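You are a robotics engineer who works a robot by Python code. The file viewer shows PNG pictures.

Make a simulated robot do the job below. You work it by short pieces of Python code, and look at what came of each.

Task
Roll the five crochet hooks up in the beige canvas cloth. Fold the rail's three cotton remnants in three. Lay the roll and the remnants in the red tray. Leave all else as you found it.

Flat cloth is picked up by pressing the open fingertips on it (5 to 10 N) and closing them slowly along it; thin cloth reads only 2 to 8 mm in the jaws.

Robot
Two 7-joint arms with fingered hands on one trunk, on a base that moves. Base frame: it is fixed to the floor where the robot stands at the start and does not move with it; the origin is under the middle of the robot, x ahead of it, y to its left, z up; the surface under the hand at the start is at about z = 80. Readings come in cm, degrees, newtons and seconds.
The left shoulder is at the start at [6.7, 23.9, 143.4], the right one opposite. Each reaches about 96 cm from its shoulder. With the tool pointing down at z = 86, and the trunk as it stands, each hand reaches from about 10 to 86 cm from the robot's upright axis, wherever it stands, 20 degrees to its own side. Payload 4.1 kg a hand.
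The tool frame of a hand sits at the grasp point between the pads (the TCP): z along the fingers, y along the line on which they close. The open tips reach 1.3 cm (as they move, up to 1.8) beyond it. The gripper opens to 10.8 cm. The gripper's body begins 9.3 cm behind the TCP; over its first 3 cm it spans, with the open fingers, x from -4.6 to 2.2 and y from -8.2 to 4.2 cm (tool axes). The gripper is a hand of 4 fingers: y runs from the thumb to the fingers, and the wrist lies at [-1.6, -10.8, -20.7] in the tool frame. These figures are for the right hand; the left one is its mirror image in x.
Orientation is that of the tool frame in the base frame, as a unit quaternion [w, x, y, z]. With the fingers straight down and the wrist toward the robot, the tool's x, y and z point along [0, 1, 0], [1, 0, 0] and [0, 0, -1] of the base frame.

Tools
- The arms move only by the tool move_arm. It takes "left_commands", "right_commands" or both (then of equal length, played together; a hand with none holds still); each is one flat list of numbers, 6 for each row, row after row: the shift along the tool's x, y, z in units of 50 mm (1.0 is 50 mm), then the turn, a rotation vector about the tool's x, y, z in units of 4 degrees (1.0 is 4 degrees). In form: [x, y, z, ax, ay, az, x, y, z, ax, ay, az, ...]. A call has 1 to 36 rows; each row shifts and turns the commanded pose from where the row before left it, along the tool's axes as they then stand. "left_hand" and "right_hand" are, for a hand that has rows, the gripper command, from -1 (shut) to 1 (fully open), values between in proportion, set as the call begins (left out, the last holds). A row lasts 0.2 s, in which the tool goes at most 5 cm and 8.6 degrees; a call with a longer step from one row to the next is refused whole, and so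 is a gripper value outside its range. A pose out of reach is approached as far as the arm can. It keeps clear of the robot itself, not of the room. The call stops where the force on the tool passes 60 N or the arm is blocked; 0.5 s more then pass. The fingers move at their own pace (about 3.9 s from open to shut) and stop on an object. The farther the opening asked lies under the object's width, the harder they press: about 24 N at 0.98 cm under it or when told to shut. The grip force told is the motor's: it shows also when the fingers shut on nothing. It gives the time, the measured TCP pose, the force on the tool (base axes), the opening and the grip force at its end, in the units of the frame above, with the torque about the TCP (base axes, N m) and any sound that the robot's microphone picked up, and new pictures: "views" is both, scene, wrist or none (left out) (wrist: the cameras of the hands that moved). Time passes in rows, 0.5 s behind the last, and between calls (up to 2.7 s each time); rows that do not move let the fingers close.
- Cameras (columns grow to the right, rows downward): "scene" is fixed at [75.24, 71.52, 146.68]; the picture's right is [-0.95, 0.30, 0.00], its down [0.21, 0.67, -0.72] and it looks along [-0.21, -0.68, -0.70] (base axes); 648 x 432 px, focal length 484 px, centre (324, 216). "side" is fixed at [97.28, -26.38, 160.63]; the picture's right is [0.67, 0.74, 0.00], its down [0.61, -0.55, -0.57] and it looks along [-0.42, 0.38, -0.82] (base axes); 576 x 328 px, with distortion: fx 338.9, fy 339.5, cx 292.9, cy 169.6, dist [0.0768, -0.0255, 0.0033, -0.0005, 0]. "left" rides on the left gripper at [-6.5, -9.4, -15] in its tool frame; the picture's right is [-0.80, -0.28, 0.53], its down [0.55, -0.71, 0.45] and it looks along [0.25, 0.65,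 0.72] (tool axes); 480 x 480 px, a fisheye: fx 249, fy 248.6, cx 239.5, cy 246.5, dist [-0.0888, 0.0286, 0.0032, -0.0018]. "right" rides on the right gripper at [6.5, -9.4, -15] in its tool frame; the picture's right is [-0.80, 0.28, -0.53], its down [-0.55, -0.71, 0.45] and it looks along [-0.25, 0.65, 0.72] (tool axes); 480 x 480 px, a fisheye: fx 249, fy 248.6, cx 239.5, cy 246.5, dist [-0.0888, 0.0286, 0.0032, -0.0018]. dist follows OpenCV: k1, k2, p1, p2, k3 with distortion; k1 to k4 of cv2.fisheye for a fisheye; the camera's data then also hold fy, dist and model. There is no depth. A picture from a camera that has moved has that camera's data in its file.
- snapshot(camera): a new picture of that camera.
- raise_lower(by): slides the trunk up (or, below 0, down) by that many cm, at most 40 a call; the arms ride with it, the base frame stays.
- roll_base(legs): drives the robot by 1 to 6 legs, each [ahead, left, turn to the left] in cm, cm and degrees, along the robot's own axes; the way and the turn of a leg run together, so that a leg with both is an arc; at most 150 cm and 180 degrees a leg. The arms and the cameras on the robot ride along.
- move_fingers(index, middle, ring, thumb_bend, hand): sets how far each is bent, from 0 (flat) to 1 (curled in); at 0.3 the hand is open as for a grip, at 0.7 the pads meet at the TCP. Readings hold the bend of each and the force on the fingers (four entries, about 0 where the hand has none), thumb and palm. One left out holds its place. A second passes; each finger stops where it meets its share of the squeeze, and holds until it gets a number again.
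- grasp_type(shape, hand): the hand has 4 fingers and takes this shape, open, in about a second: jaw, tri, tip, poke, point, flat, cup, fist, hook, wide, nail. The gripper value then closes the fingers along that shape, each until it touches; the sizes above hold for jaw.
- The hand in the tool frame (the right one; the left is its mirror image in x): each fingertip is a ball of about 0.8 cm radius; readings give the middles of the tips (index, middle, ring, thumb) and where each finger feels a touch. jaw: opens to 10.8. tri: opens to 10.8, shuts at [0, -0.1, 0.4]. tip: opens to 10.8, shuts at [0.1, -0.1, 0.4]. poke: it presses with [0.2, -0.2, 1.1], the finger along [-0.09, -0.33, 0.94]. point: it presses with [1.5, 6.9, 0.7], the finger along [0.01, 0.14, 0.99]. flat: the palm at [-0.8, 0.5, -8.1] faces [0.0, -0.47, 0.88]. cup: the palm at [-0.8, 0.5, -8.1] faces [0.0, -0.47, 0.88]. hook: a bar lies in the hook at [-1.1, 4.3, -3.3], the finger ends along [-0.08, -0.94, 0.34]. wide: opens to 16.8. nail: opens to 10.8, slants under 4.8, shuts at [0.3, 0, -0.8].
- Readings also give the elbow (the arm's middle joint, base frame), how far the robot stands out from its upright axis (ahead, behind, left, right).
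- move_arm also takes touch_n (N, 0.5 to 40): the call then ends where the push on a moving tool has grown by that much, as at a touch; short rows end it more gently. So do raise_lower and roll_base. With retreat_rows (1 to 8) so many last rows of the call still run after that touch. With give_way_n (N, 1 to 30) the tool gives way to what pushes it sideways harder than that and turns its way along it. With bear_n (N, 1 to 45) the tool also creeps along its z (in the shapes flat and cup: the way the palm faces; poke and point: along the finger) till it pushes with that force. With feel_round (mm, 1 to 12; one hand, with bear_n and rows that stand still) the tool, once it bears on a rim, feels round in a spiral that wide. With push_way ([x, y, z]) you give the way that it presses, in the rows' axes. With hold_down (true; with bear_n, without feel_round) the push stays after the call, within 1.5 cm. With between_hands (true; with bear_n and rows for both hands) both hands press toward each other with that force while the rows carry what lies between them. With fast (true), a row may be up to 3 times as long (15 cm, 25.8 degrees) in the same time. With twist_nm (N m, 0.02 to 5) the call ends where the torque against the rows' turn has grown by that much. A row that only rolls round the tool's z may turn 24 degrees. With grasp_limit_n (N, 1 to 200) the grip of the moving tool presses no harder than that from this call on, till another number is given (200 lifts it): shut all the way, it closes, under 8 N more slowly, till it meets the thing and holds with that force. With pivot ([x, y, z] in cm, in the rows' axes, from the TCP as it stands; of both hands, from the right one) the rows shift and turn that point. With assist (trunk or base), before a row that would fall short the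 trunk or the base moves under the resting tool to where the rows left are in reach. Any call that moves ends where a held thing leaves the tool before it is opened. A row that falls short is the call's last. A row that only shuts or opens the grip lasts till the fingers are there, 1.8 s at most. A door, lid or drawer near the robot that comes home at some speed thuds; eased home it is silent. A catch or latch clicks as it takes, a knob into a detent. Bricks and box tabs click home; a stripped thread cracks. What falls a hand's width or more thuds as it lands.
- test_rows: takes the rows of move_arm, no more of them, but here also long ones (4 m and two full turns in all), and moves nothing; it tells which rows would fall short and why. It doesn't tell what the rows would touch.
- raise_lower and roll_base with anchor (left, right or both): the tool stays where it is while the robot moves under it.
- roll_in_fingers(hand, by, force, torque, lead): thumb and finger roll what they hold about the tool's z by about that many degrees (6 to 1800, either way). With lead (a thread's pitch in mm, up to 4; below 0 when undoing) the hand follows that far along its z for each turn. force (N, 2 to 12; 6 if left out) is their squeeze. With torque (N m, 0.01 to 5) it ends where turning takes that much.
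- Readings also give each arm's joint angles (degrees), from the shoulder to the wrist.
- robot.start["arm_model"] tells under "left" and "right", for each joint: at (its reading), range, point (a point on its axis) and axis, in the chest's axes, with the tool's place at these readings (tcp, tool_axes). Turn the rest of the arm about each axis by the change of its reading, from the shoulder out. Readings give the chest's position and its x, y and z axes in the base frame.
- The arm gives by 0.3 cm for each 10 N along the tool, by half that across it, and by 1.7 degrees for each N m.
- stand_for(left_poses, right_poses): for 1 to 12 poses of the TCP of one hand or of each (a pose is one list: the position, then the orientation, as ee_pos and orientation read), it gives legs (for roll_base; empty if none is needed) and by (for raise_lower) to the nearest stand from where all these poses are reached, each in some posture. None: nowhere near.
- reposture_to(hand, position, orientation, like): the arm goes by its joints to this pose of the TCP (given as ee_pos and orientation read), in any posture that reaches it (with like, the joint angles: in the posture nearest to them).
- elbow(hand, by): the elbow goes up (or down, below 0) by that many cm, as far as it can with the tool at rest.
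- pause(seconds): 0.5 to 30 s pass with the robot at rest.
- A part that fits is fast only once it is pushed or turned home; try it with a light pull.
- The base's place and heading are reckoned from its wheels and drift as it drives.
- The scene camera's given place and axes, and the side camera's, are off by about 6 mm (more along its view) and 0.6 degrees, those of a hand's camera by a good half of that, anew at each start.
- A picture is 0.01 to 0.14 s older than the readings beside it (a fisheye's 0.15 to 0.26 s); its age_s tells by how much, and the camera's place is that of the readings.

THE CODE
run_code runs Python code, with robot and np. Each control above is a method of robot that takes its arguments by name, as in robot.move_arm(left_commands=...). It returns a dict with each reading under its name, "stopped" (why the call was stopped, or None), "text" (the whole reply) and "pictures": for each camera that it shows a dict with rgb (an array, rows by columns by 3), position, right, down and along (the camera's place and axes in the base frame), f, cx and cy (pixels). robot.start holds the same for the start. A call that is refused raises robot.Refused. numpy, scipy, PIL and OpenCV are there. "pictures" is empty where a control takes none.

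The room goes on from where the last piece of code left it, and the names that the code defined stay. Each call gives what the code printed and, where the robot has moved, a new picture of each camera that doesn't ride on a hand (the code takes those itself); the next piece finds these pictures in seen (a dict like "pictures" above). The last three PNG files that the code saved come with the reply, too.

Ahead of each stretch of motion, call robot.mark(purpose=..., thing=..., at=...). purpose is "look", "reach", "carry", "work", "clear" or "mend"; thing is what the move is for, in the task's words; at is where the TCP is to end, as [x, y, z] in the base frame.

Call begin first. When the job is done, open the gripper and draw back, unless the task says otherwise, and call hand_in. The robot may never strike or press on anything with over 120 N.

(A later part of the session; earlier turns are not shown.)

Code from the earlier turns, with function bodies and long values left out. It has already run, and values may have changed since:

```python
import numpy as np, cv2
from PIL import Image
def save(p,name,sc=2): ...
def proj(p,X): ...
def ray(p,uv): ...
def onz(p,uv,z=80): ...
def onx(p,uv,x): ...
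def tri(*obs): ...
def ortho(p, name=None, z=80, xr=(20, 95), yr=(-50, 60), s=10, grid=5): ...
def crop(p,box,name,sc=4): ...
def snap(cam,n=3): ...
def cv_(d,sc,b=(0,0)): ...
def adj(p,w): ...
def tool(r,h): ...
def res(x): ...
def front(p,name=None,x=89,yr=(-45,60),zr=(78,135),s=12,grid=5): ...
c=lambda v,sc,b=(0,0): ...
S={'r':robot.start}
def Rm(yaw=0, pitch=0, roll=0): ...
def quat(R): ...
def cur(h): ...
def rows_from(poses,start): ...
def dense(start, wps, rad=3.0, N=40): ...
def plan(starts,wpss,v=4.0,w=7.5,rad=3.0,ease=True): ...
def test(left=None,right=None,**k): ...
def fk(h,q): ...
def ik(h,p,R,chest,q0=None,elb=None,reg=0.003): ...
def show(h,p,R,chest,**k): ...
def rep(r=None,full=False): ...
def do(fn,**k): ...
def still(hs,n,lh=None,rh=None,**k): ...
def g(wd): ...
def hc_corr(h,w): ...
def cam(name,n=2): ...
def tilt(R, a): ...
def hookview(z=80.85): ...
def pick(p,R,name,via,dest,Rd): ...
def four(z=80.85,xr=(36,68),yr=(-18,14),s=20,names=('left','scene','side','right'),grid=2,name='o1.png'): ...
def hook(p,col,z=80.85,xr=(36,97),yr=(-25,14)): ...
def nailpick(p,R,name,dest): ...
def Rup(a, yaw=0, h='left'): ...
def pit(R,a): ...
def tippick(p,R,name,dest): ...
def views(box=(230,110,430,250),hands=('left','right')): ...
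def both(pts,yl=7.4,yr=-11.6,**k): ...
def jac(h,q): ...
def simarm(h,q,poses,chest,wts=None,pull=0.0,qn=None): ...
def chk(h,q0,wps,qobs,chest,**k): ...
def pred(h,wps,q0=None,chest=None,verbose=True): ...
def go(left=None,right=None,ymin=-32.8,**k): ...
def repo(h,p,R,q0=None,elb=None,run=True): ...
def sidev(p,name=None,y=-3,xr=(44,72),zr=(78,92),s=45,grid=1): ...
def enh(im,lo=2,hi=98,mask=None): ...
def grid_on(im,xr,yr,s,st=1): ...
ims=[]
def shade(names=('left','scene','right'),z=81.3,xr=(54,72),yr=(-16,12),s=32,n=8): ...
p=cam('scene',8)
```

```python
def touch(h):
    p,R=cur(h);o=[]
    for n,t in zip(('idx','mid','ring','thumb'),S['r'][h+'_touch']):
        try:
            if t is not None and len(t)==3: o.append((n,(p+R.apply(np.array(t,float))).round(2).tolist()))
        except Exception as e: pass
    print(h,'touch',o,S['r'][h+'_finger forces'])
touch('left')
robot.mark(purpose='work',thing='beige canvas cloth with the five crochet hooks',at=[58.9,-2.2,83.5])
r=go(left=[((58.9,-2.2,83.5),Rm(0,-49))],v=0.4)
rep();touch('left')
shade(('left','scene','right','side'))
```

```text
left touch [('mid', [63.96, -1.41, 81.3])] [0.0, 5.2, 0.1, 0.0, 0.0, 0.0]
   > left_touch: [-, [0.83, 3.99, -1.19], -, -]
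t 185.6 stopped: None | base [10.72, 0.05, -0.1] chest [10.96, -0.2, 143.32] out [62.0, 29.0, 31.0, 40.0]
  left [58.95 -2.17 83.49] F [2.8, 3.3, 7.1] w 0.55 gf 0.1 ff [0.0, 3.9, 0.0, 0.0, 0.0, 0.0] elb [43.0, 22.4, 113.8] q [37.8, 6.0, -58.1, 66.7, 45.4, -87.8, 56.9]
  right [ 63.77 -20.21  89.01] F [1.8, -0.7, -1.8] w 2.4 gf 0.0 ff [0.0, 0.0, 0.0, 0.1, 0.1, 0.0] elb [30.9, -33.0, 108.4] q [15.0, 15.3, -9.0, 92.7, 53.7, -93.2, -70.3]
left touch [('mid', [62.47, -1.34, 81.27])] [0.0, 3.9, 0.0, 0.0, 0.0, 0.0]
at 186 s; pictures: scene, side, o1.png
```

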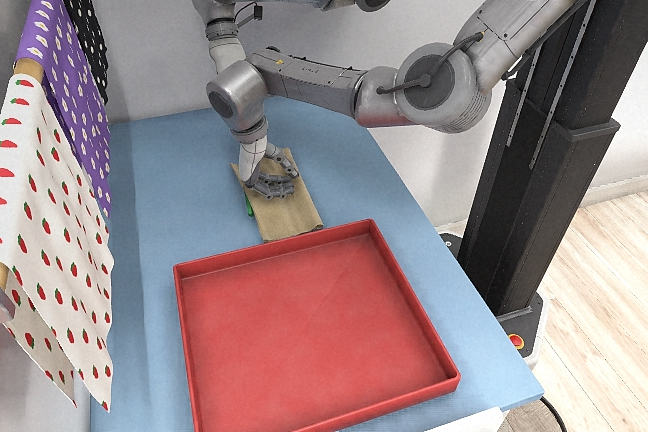

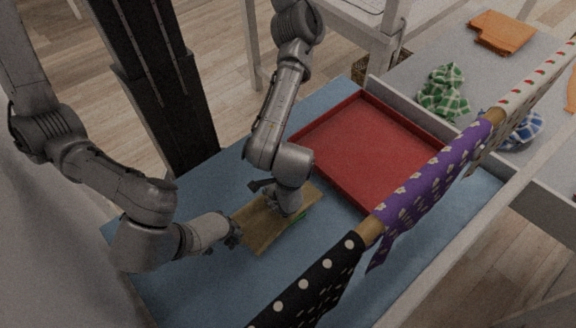

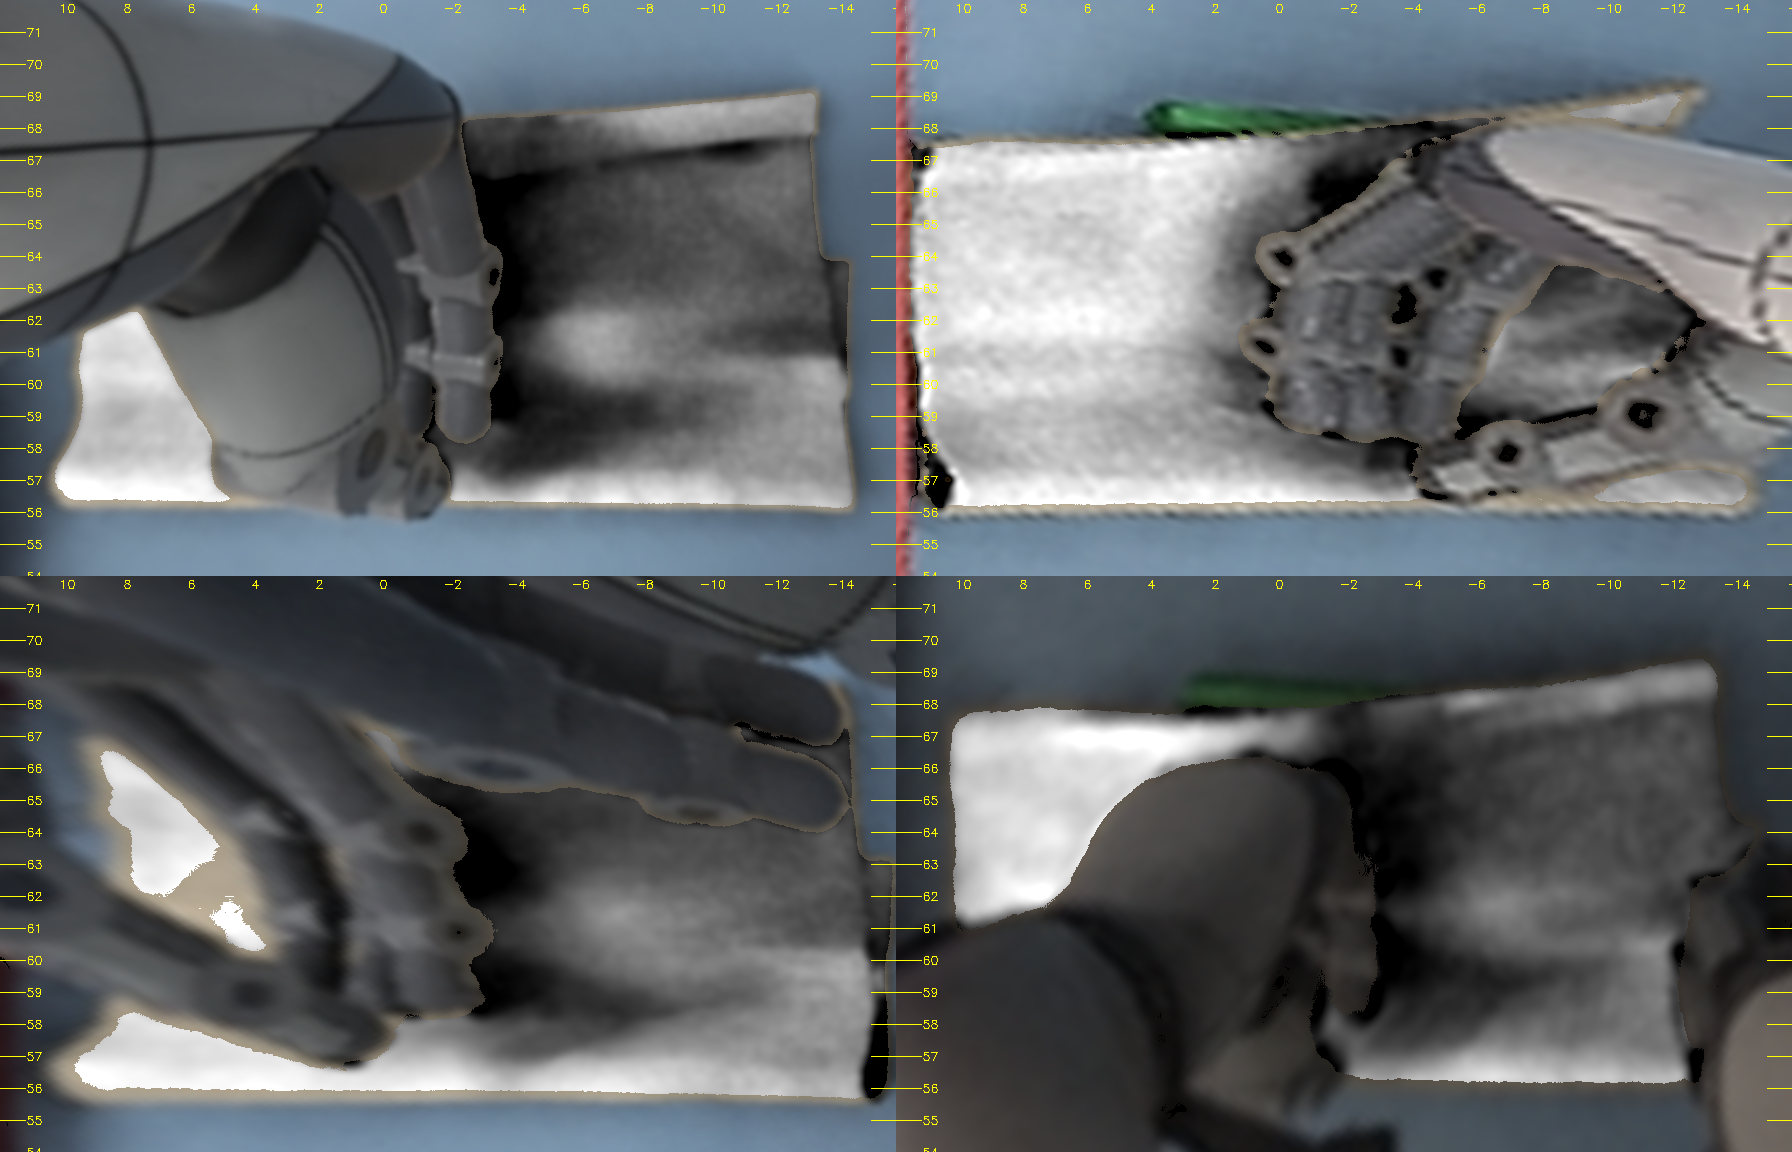

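```python
L=[((59.5,-1.5,86.5),Rm(0,-44)),((63.5,6.5,86.5),Rm(0,-5)),((64.3,6.5,85),Rm(0,3))]
Rr_=[((63.8,-19.5,89),Rm(84)),((65.5,-14.5,87.5),Rm(15,2)),((66.5,-12.3,85),Rm(0,3))]
print(pred('right',Rr_)); print(pred('left',L))
print(test(L,Rr_))
sc,hh=views()
```

```text
right q [  2. -25.   3.  88. -24. -49.  -2.] elbow [ 21.8  -8.  108.8] elbow y range -32.7 -8.0 zmin 105.4 wrist y -30.7 -13.9 zmin 105.1
[  1.7447712  -25.13692364   2.9674428   88.14485231 -23.99353629
 -48.87195645  -1.83124191]
left q [ 21.  24. -67.  92. -11. -66.  80.] elbow [ 33.6  35.6 110.3] elbow y range 23.4 35.7 zmin 110.3 wrist y -0.2 8.1 zmin 105.1
[ 21.36057542  23.78254557 -67.32260101  92.04906573 -11.13622132
 -66.41102184  79.52340068]
{'stopped': None, 'text': 'every row is in reach\nleft fingertips at the last pose, as now bent (base frame): [[65.2, 5.8, 84.4], [65.2, 7.6, 84.4], [65.3, 9.4, 84.8], [63.1, 6.5, 84.4]]\nright fingertips at the last pose, as now bent (base frame): [[68.4, -11.4, 84.7], [68.5, -13.3, 84.7], [68.5, -15.0, 85.1], [64.5, -12.4, 84.6]]', 'every row is in reach': '', 'left fingertips at the last pose, as now bent (base frame)': [[65.2, 5.8, 84.4], [65.2, 7.6, 84.4], [65.3, 9.4, 84.8], [63.1, 6.5, 84.4]], 'right fingertips at the last pose, as now bent (base frame)': [[68.4, -11.4, 84.7], [68.5, -13.3, 84.7], [68.5, -15.0, 85.1], [64.5, -12.4, 84.6]], 'pictures': {}}
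at 186 s; pictures: scene, side, c1.png, l.png
```

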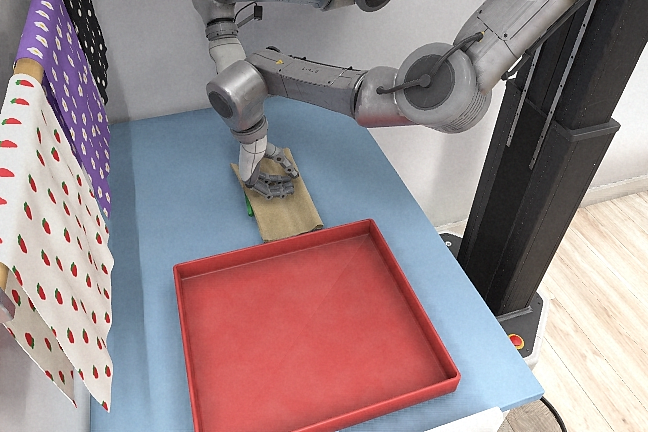

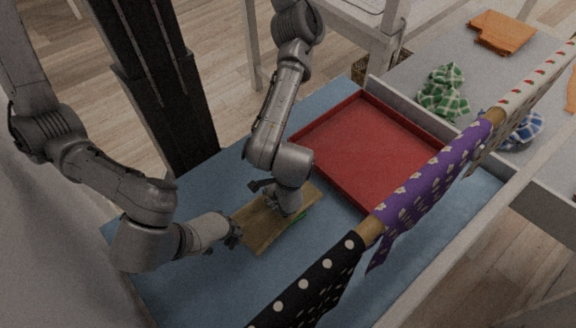

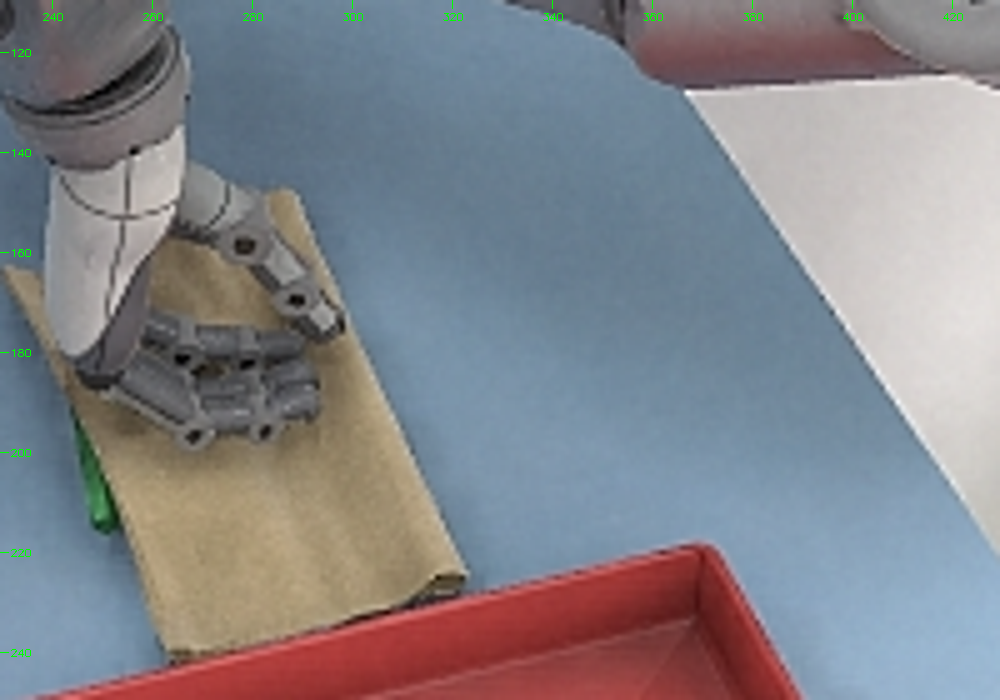

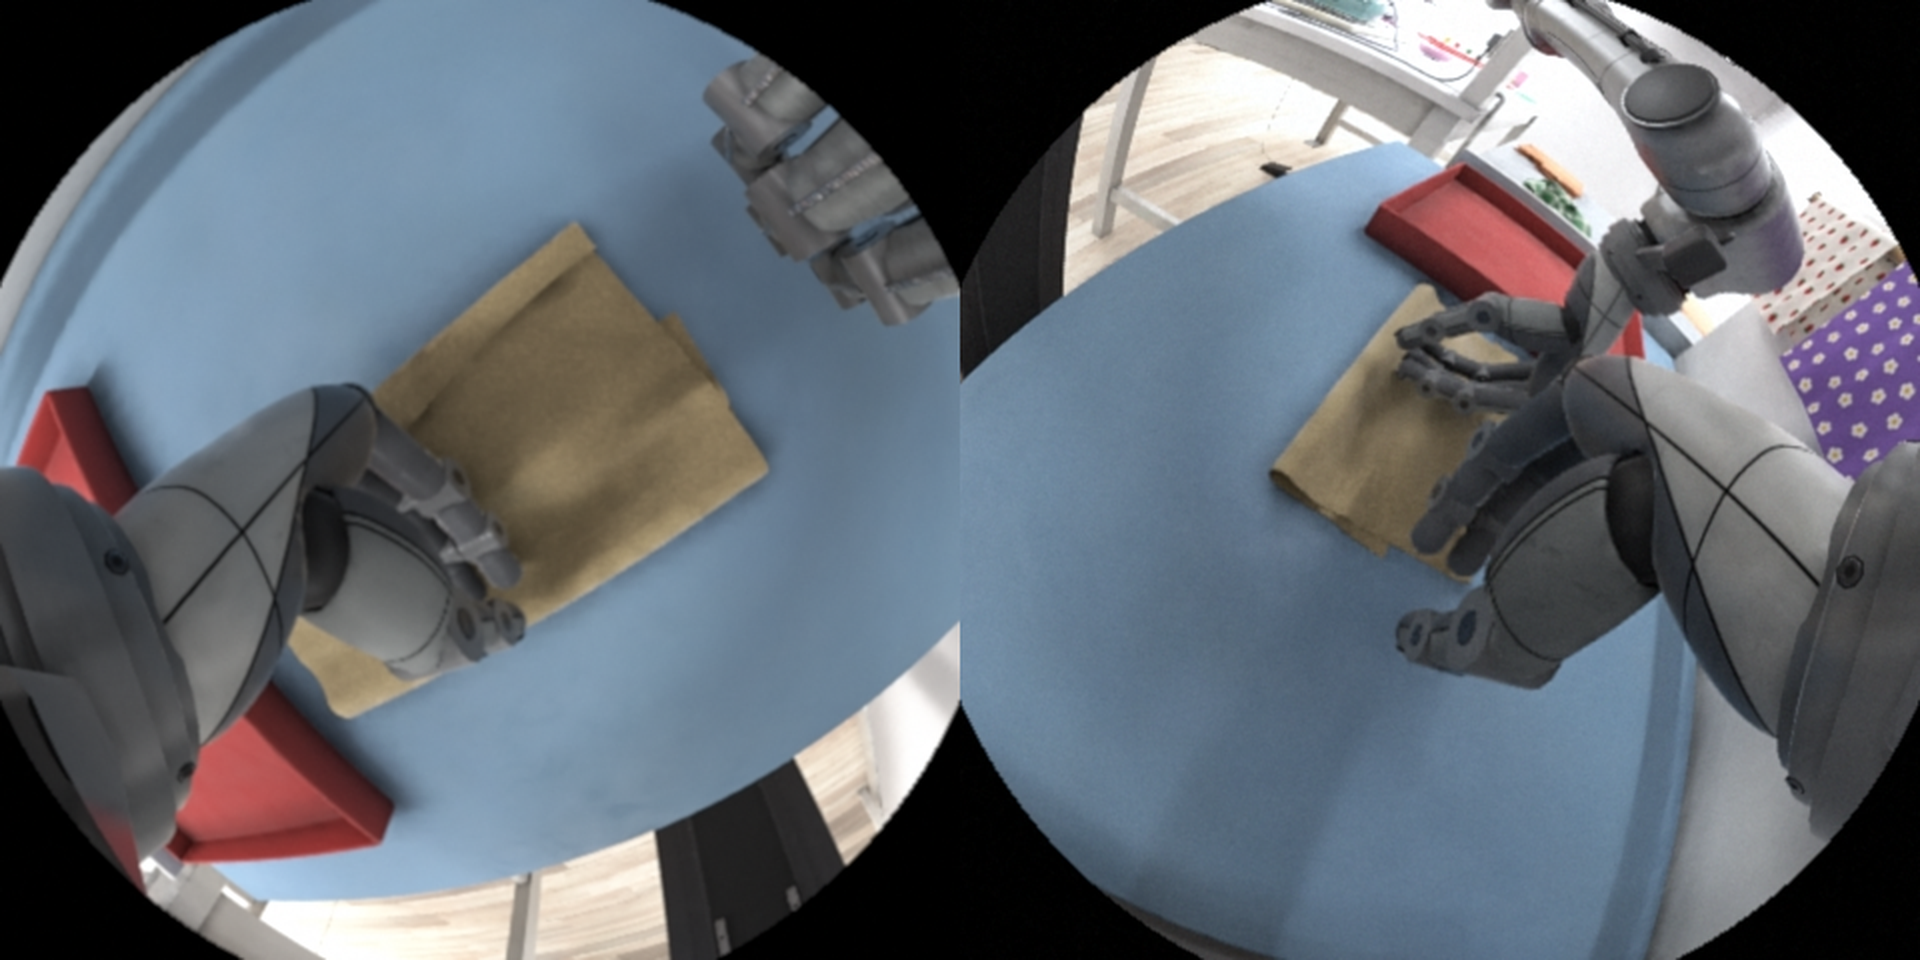

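```python
robot.mark(purpose='reach',thing='turned-back hem of the beige canvas cloth',at=[64.3,6.5,85])
r=go(left=L,right=Rr_,lh=g(0.5),rh=g(0.5),v=2.5,w=6.5)
rep(full=True)
ps=four(z=80.6,xr=(52,74),yr=(-18,14),s=28)
sc,hh=views()
```

```text
t 190.0 stopped: None | base [10.72, 0.05, -0.1] chest [10.94, -0.04, 143.27] out [61.0, 29.0, 44.0, 32.0]
  left [64.1   6.63 84.78] F [0.3, 1.0, 0.0] w 0.57 gf 0.1 ff [0.0, 0.0, 0.0, 0.0, 0.0, 0.0] elb [33.7, 35.9, 110.4] q [21.6, 24.3, -67.8, 92.8, -10.4, -66.9, 80.1]
     tips [[65.07, 5.8, 84.45], [65.09, 7.6, 84.45], [65.15, 9.44, 84.78], [63.04, 6.57, 84.43]] tool [[-0.83, 0.95, 0.37], [0.97, 0.98, 0.37], [2.81, 1.06, 0.03], [-0.06, -1.07, 0.31]] [0.69, 0.68, 0.68, 0.68]
  right [ 66.47 -12.32  85.04] F [1.4, -0.1, 0.3] w 0.51 gf 0.1 ff [0.0, 0.1, 0.0, 0.0, 0.0, 0.0] elb [22.6, -25.5, 105.2] q [3.5, 4.6, -29.9, 90.4, -17.6, -57.0, 37.5]
     tips [[67.47, -11.37, 84.71], [67.57, -13.32, 84.67], [67.67, -15.02, 85.1], [65.29, -12.26, 84.68]] tool [[0.95, 0.98, 0.39], [-1.0, 1.08, 0.43], [-2.7, 1.2, 0.01], [0.06, -1.2, 0.29]] [0.68, 0.68, 0.68, 0.68]
at 190 s; pictures: scene, side, o1.png, c1.png, l.png
```

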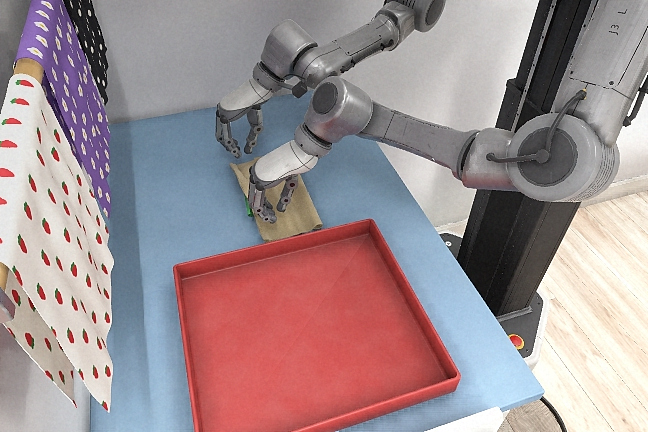

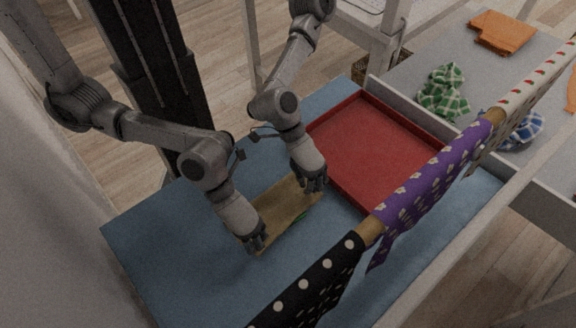

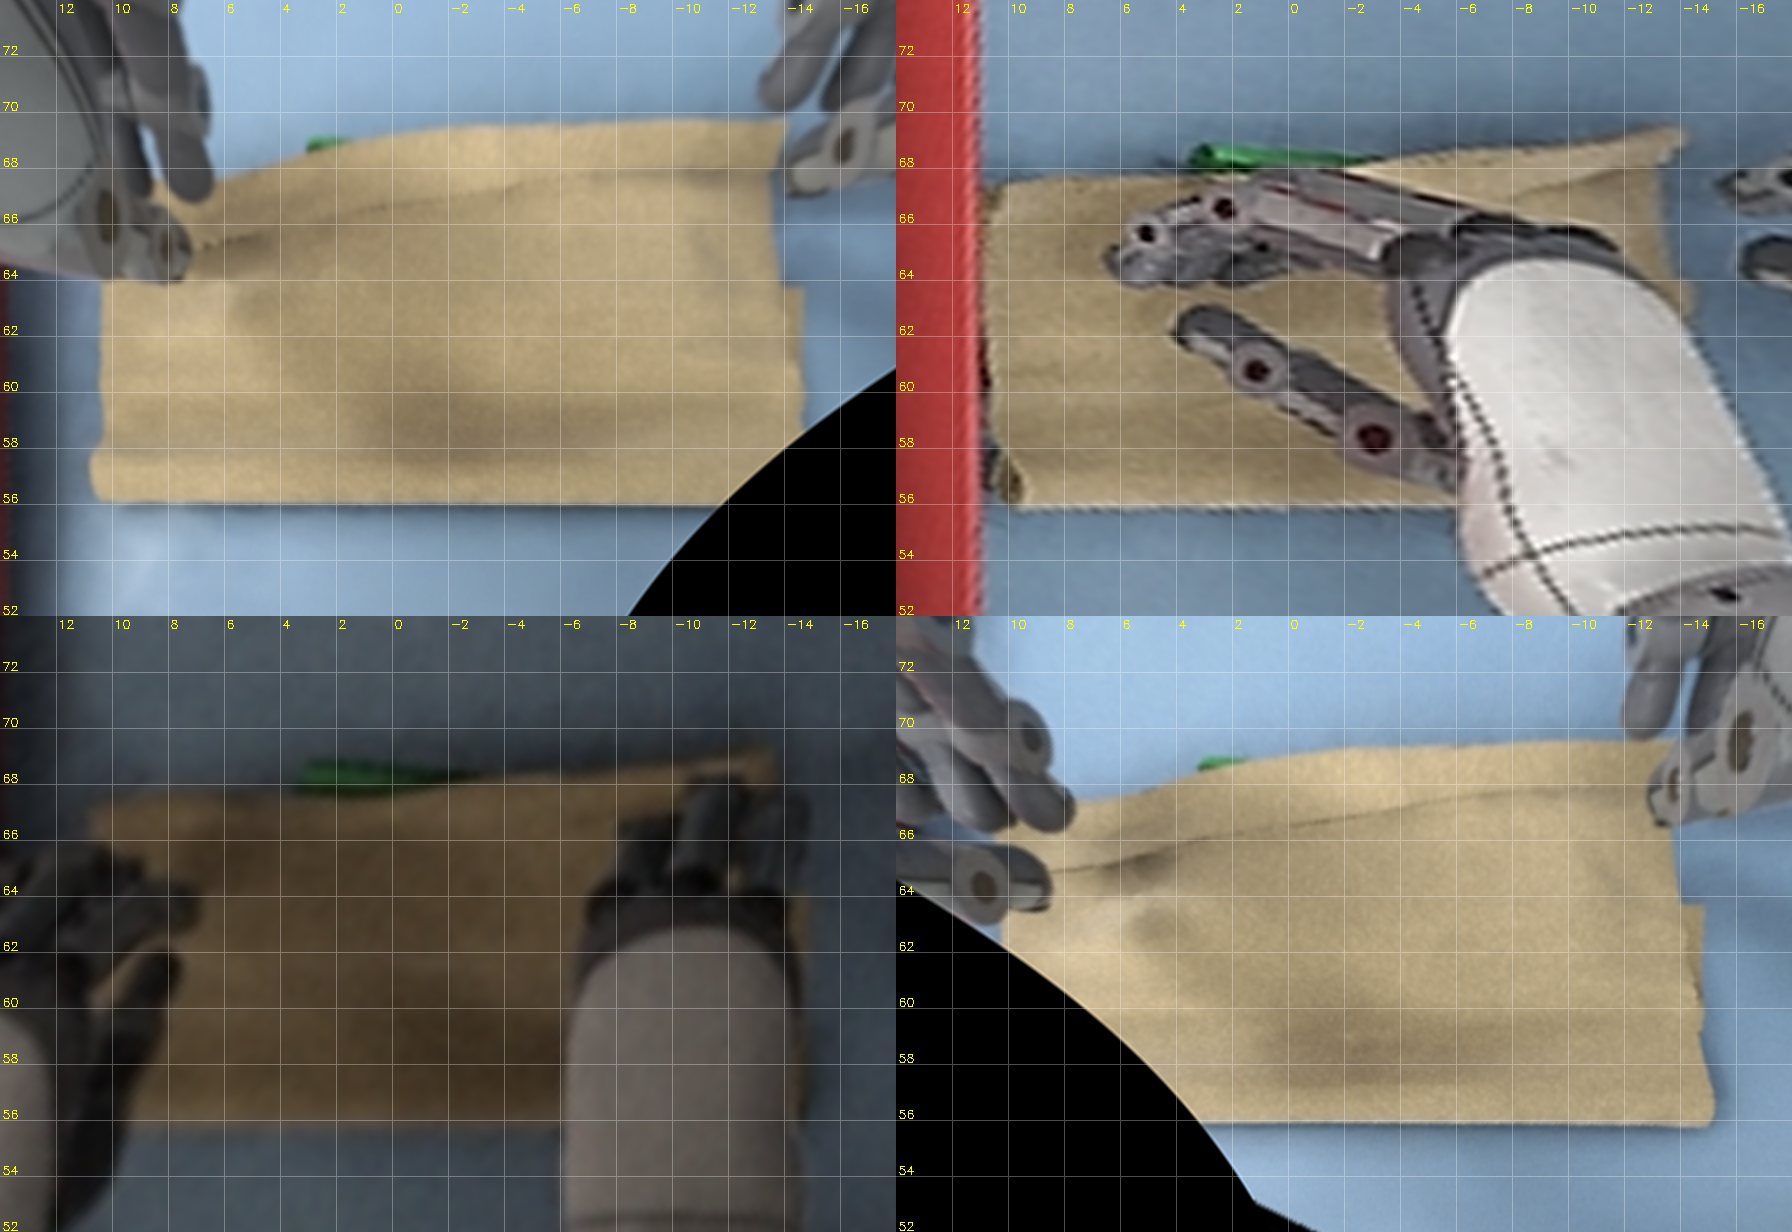

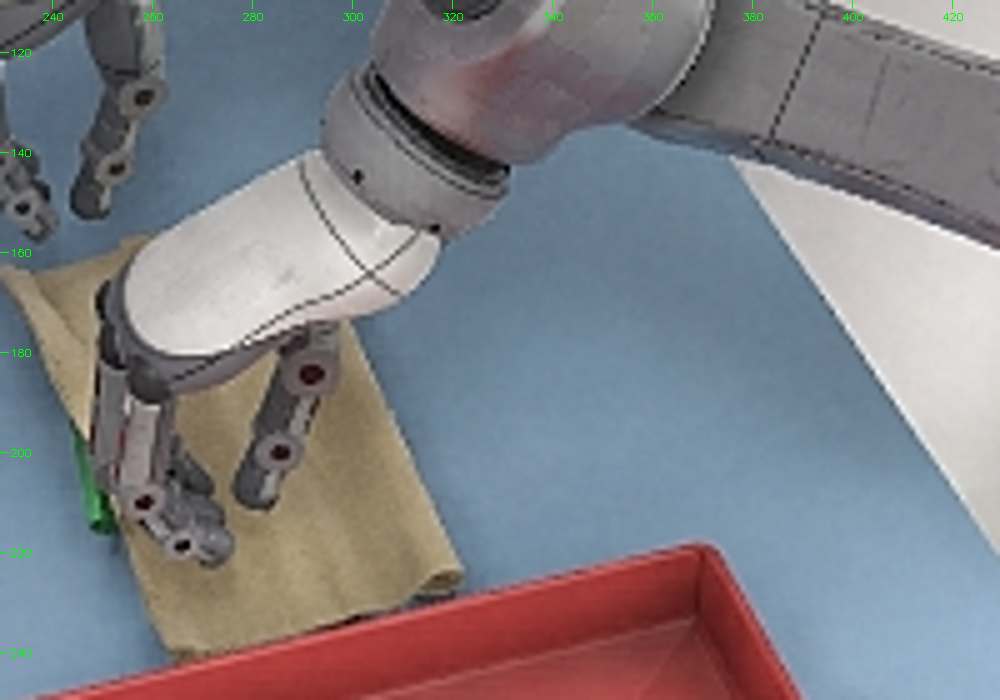

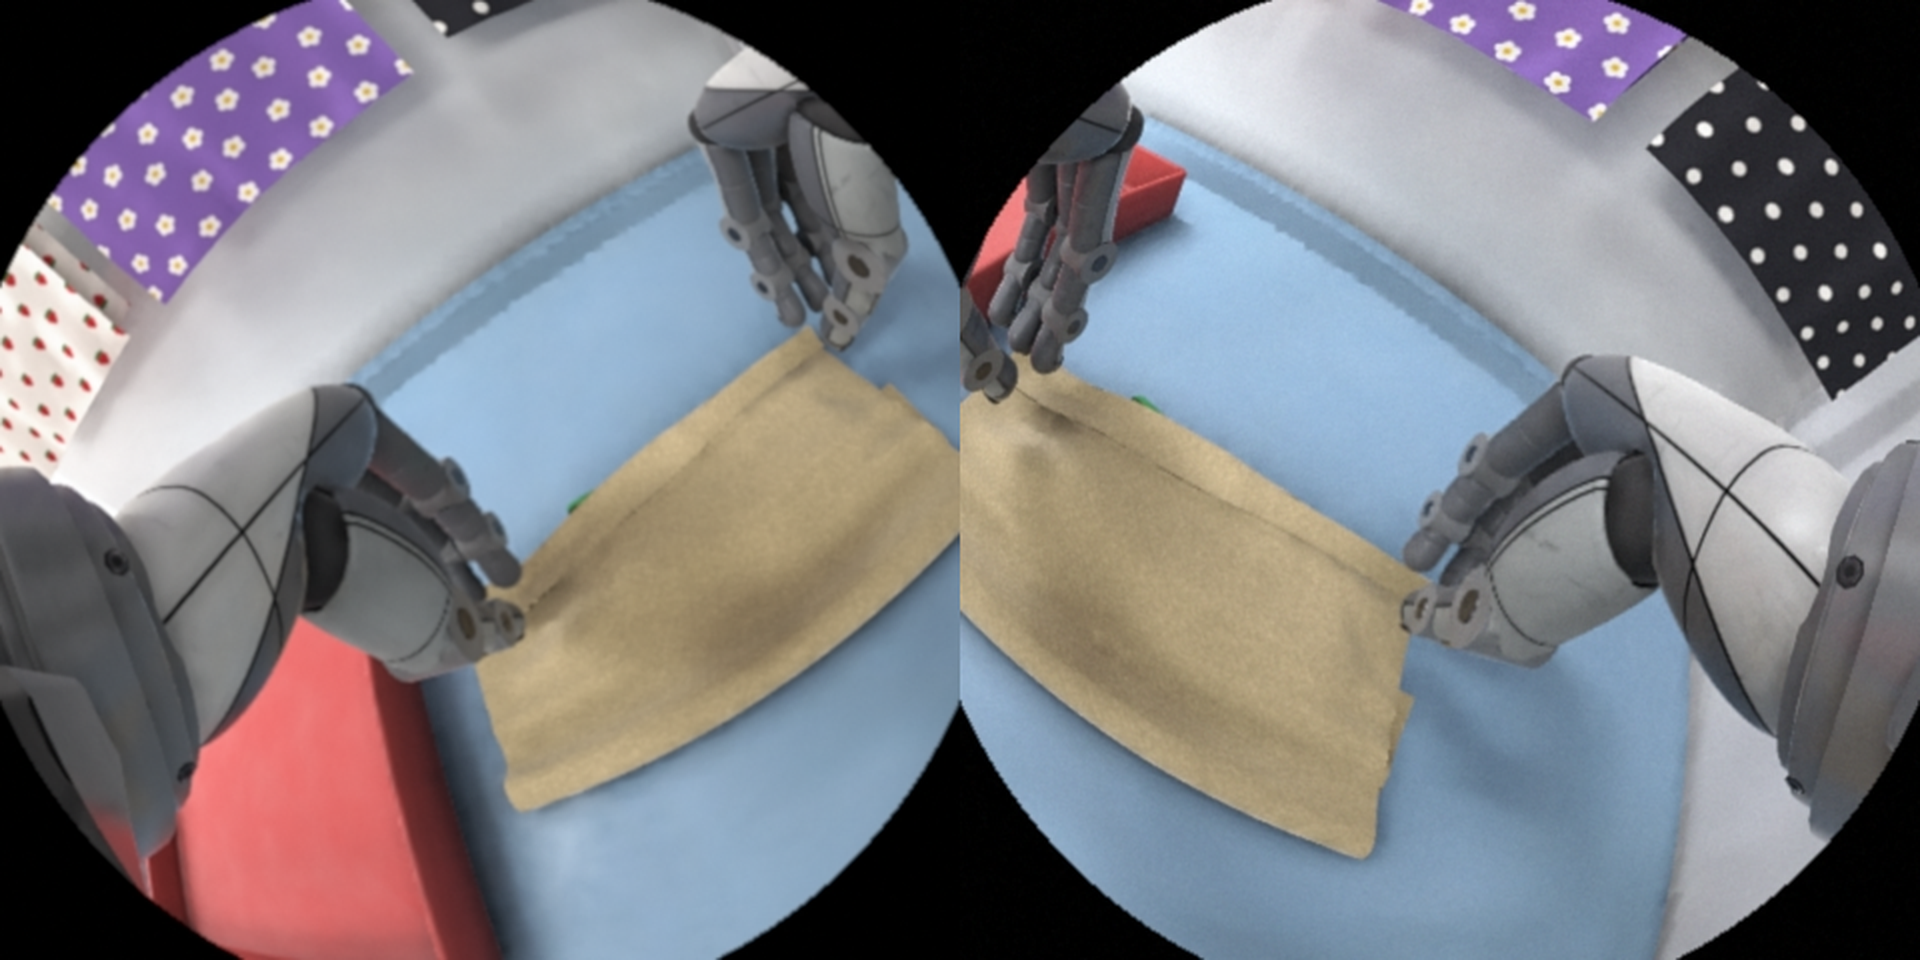

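```python
robot.mark(purpose='reach',thing='turned-back hem of the beige canvas cloth',at=[64.45,7.6,81.5])
r=go(left=[((64.45,7.6,83),Rm(0,3)),((64.45,7.6,81.75),Rm(0,3))],right=[((67.1,-12.1,83),Rm(0,3)),((67.1,-12.1,81.75),Rm(0,3))],v=1.0,rad=0.8)
r=still(['left','right'],5,bear_n=4)
rep(full=True);touch('left');touch('right')
ps=four(z=80.4,xr=(52,74),yr=(-18,14),s=28)
```

```text
> right_touch: [-, -, -, [0.41, -1.53, 1.31]]
t 192.8 stopped: None | base [10.72, 0.05, -0.1] chest [10.83, -0.05, 143.34] out [62.0, 29.0, 43.0, 36.0]
  left [64.54  7.64 81.44] F [-0.2, 3.2, 4.5] w 0.59 gf 0.0 ff [0.0, 0.1, 0.0, 0.0, 0.0, 0.0] elb [33.2, 35.5, 110.0] q [20.9, 23.5, -68.3, 85.9, -12.9, -60.8, 82.2]
     tips [[65.51, 6.81, 81.12], [65.53, 8.61, 81.12], [65.59, 10.45, 81.46], [63.49, 7.58, 81.08]] tool [[-0.83, 0.95, 0.37], [0.97, 0.98, 0.37], [2.81, 1.06, 0.03], [-0.06, -1.07, 0.31]] [0.68, 0.68, 0.68, 0.67]
  right [ 67.19 -12.11  81.43] F [-1.3, -0.9, 3.8] w 0.53 gf 0.0 ff [0.1, 0.0, 0.0, 0.0, 0.5, 0.0] elb [25.1, -28.5, 105.9] q [7.3, 9.8, -37.2, 82.4, -17.4, -51.9, 49.2]
     tips [[68.19, -11.16, 81.1], [68.29, -13.11, 81.06], [68.39, -14.81, 81.49], [66.15, -12.08, 81.03]] tool [[0.95, 0.98, 0.39], [-1.0, 1.08, 0.43], [-2.7, 1.2, 0.01], [0.03, -1.06, 0.34]] [0.68, 0.68, 0.68, 0.68]
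Traceback (most recent call last):
  File "code69", line 4, in <module>
    rep(full=True);touch('left');touch('right')
                   ~~~~~^^^^^^^^
  File "code66", line 3, in touch
    for n,t in zip(('idx','mid','ring','thumb'),S['r'][h+'_touch']):
                                                ~~~~~~^^^^^^^^^^^^
KeyError: 'left_touch'
at 193 s; pictures: scene, side
```

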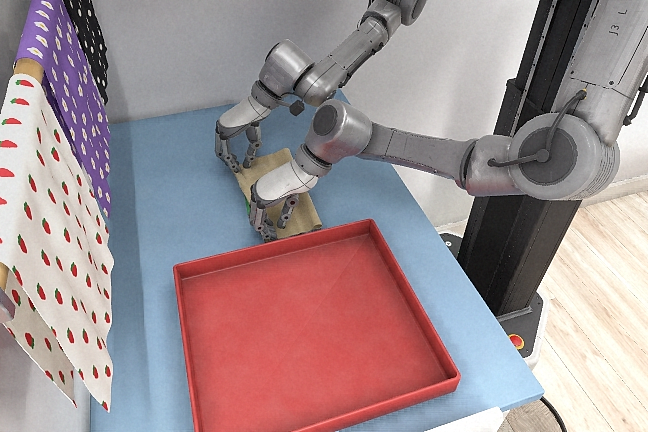

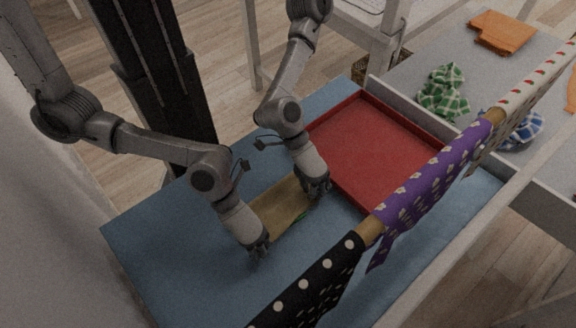

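```python
def touch(h):
    p,R=cur(h);o=[]
    for n,t in zip(('idx','mid','ring','thumb'),S['r'].get(h+'_touch',[])):
        try:
            if t is not None and len(t)==3: o.append((n,(p+R.apply(np.array(t,float))).round(2).tolist()))
        except Exception as e: pass
    print(h,'touch',o,S['r'][h+'_finger forces'])
touch('right')
ps=four(z=80.4,xr=(52,74),yr=(-18,14),s=28)
a=cam('left',4);b=cam('right',4)
save(np.hstack([a['rgb'][230:370,190:330],b['rgb'][230:370,150:290]]),'l.png',6)
```

```text
right touch [('thumb', [65.74, -11.7, 80.03])] [0.1, 0.0, 0.0, 0.0, 0.5, 0.0]
at 193 s; pictures: o1.png, l.png
```

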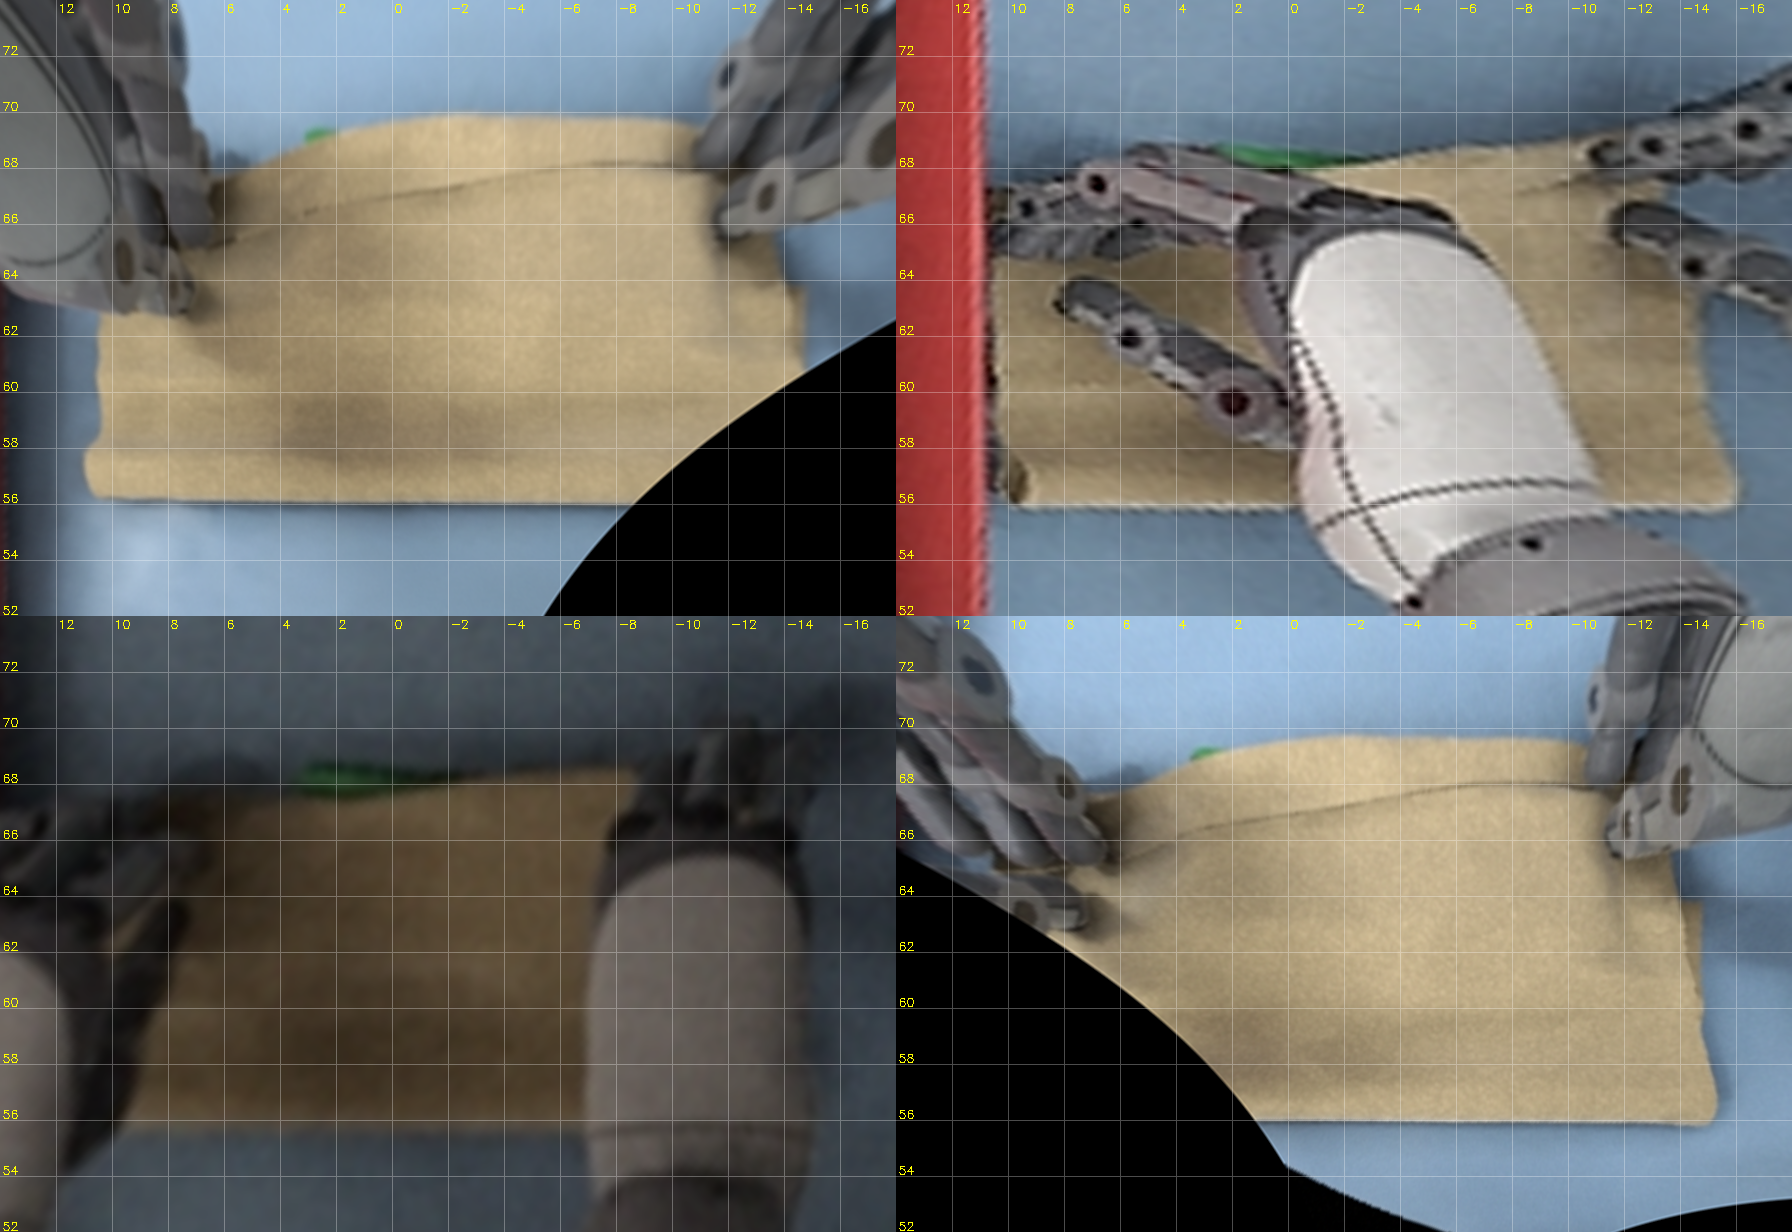

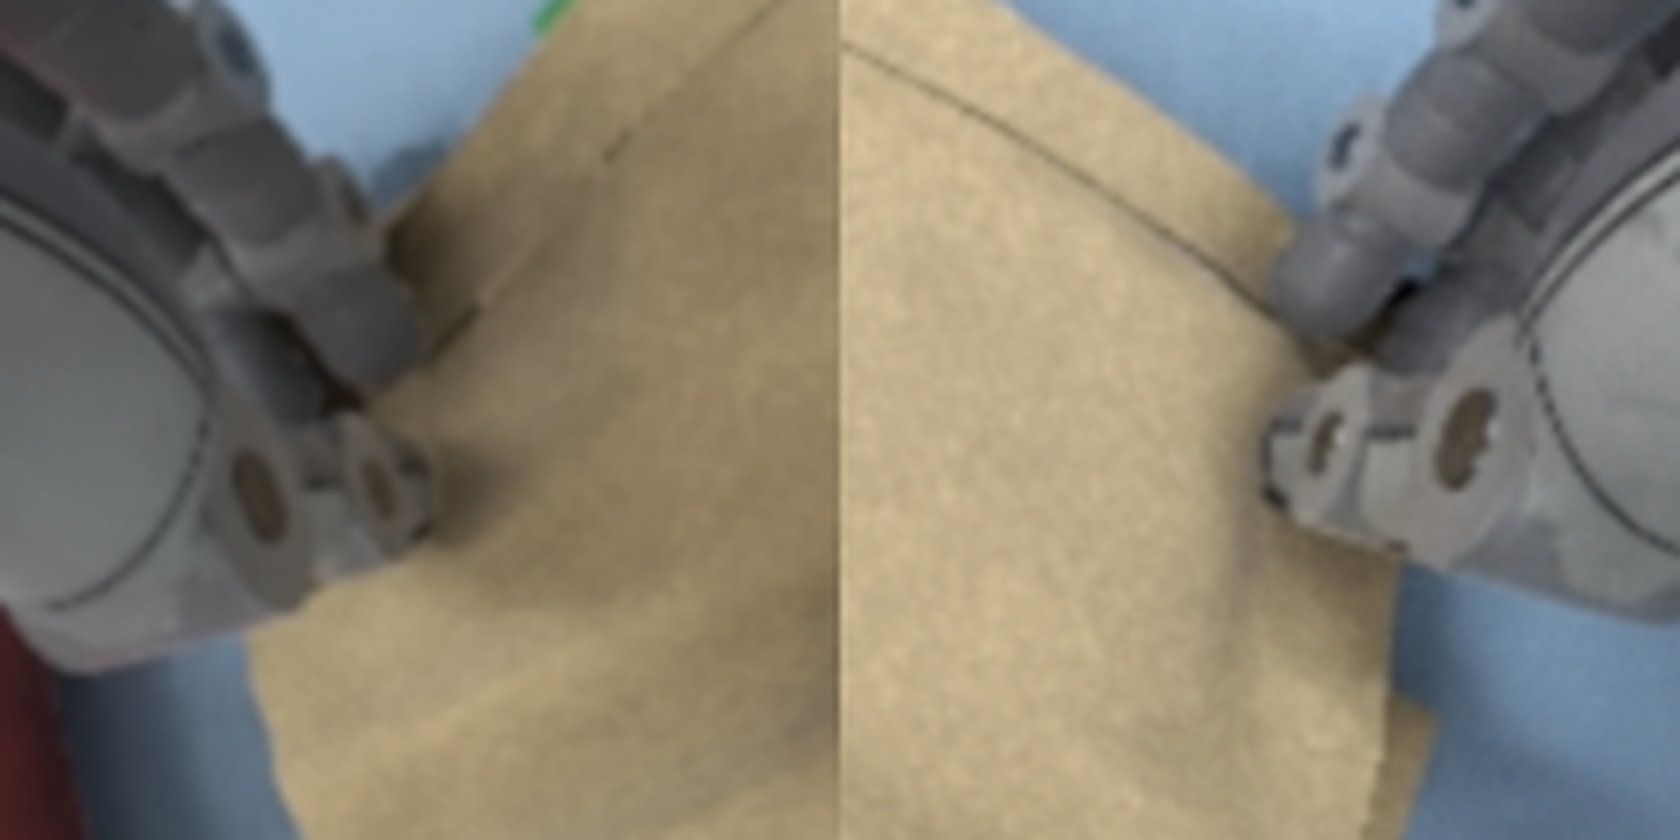

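```python
robot.mark(purpose='work',thing='turned-back hem of the beige canvas cloth',at=[67.1,7.6,81.4])
sl=cur('left');sr=cur('right')
n=10
pl=[(sl[0]+np.array([min(2.6,0.28*(i+1)),0,0]),Rm(0,0)) for i in range(n)]
pr=[(sr[0]+np.array([min(1.7,0.28*(i+1)),0,0]),Rm(0,0)) for i in range(n)]
r=do('move_arm',left_commands=rows_from(pl,sl),right_commands=rows_from(pr,sr),left_hand=g(5.7),right_hand=g(3.9),bear_n=6)
rep(full=True);touch('left');touch('right')
ps=four(z=80.4,xr=(52,76),yr=(-18,14),s=26)
sc,hh=views()
```

```text
t 195.4 stopped: None | base [10.72, 0.05, -0.1] chest [10.77, -0.08, 143.35] out [64.0, 29.0, 42.0, 36.0]
  left [67.15  7.49 81.33] F [1.1, 2.1, 6.7] w 3.48 gf 0.5 ff [0.1, 0.0, 0.0, 0.1, 0.1, 0.0] elb [35.5, 34.3, 110.8] q [24.4, 22.2, -67.2, 82.1, -6.2, -59.6, 78.4]
     tips [[69.55, 6.64, 80.94], [69.67, 8.53, 80.93], [69.28, 10.36, 81.21], [64.78, 7.56, 81.15]] tool [[-0.83, 2.41, 0.39], [1.06, 2.51, 0.4], [2.88, 2.11, 0.13], [0.05, -2.37, 0.18]] [0.58, 0.57, 0.61, 0.58]
  right [ 68.92 -12.13  81.32] F [-1.1, -1.2, 8.6] w 2.42 gf 0.6 ff [0.0, 0.0, 0.1, 0.1, 0.0, 0.1] elb [27.7, -28.0, 106.5] q [11.3, 9.4, -36.7, 79.4, -12.1, -54.4, 46.8]
     tips [[70.61, -11.36, 80.95], [70.81, -13.09, 80.95], [70.42, -14.82, 81.27], [66.96, -12.33, 81.0]] tool [[0.77, 1.69, 0.37], [-0.97, 1.89, 0.38], [-2.69, 1.49, 0.05], [-0.19, -1.96, 0.31]] [0.64, 0.62, 0.65, 0.61]
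left touch [] [0.1, 0.0, 0.0, 0.1, 0.1, 0.0]
right touch [] [0.0, 0.0, 0.1, 0.1, 0.0, 0.1]
at 195 s; pictures: scene, side, o1.png, c1.png, l.png
```

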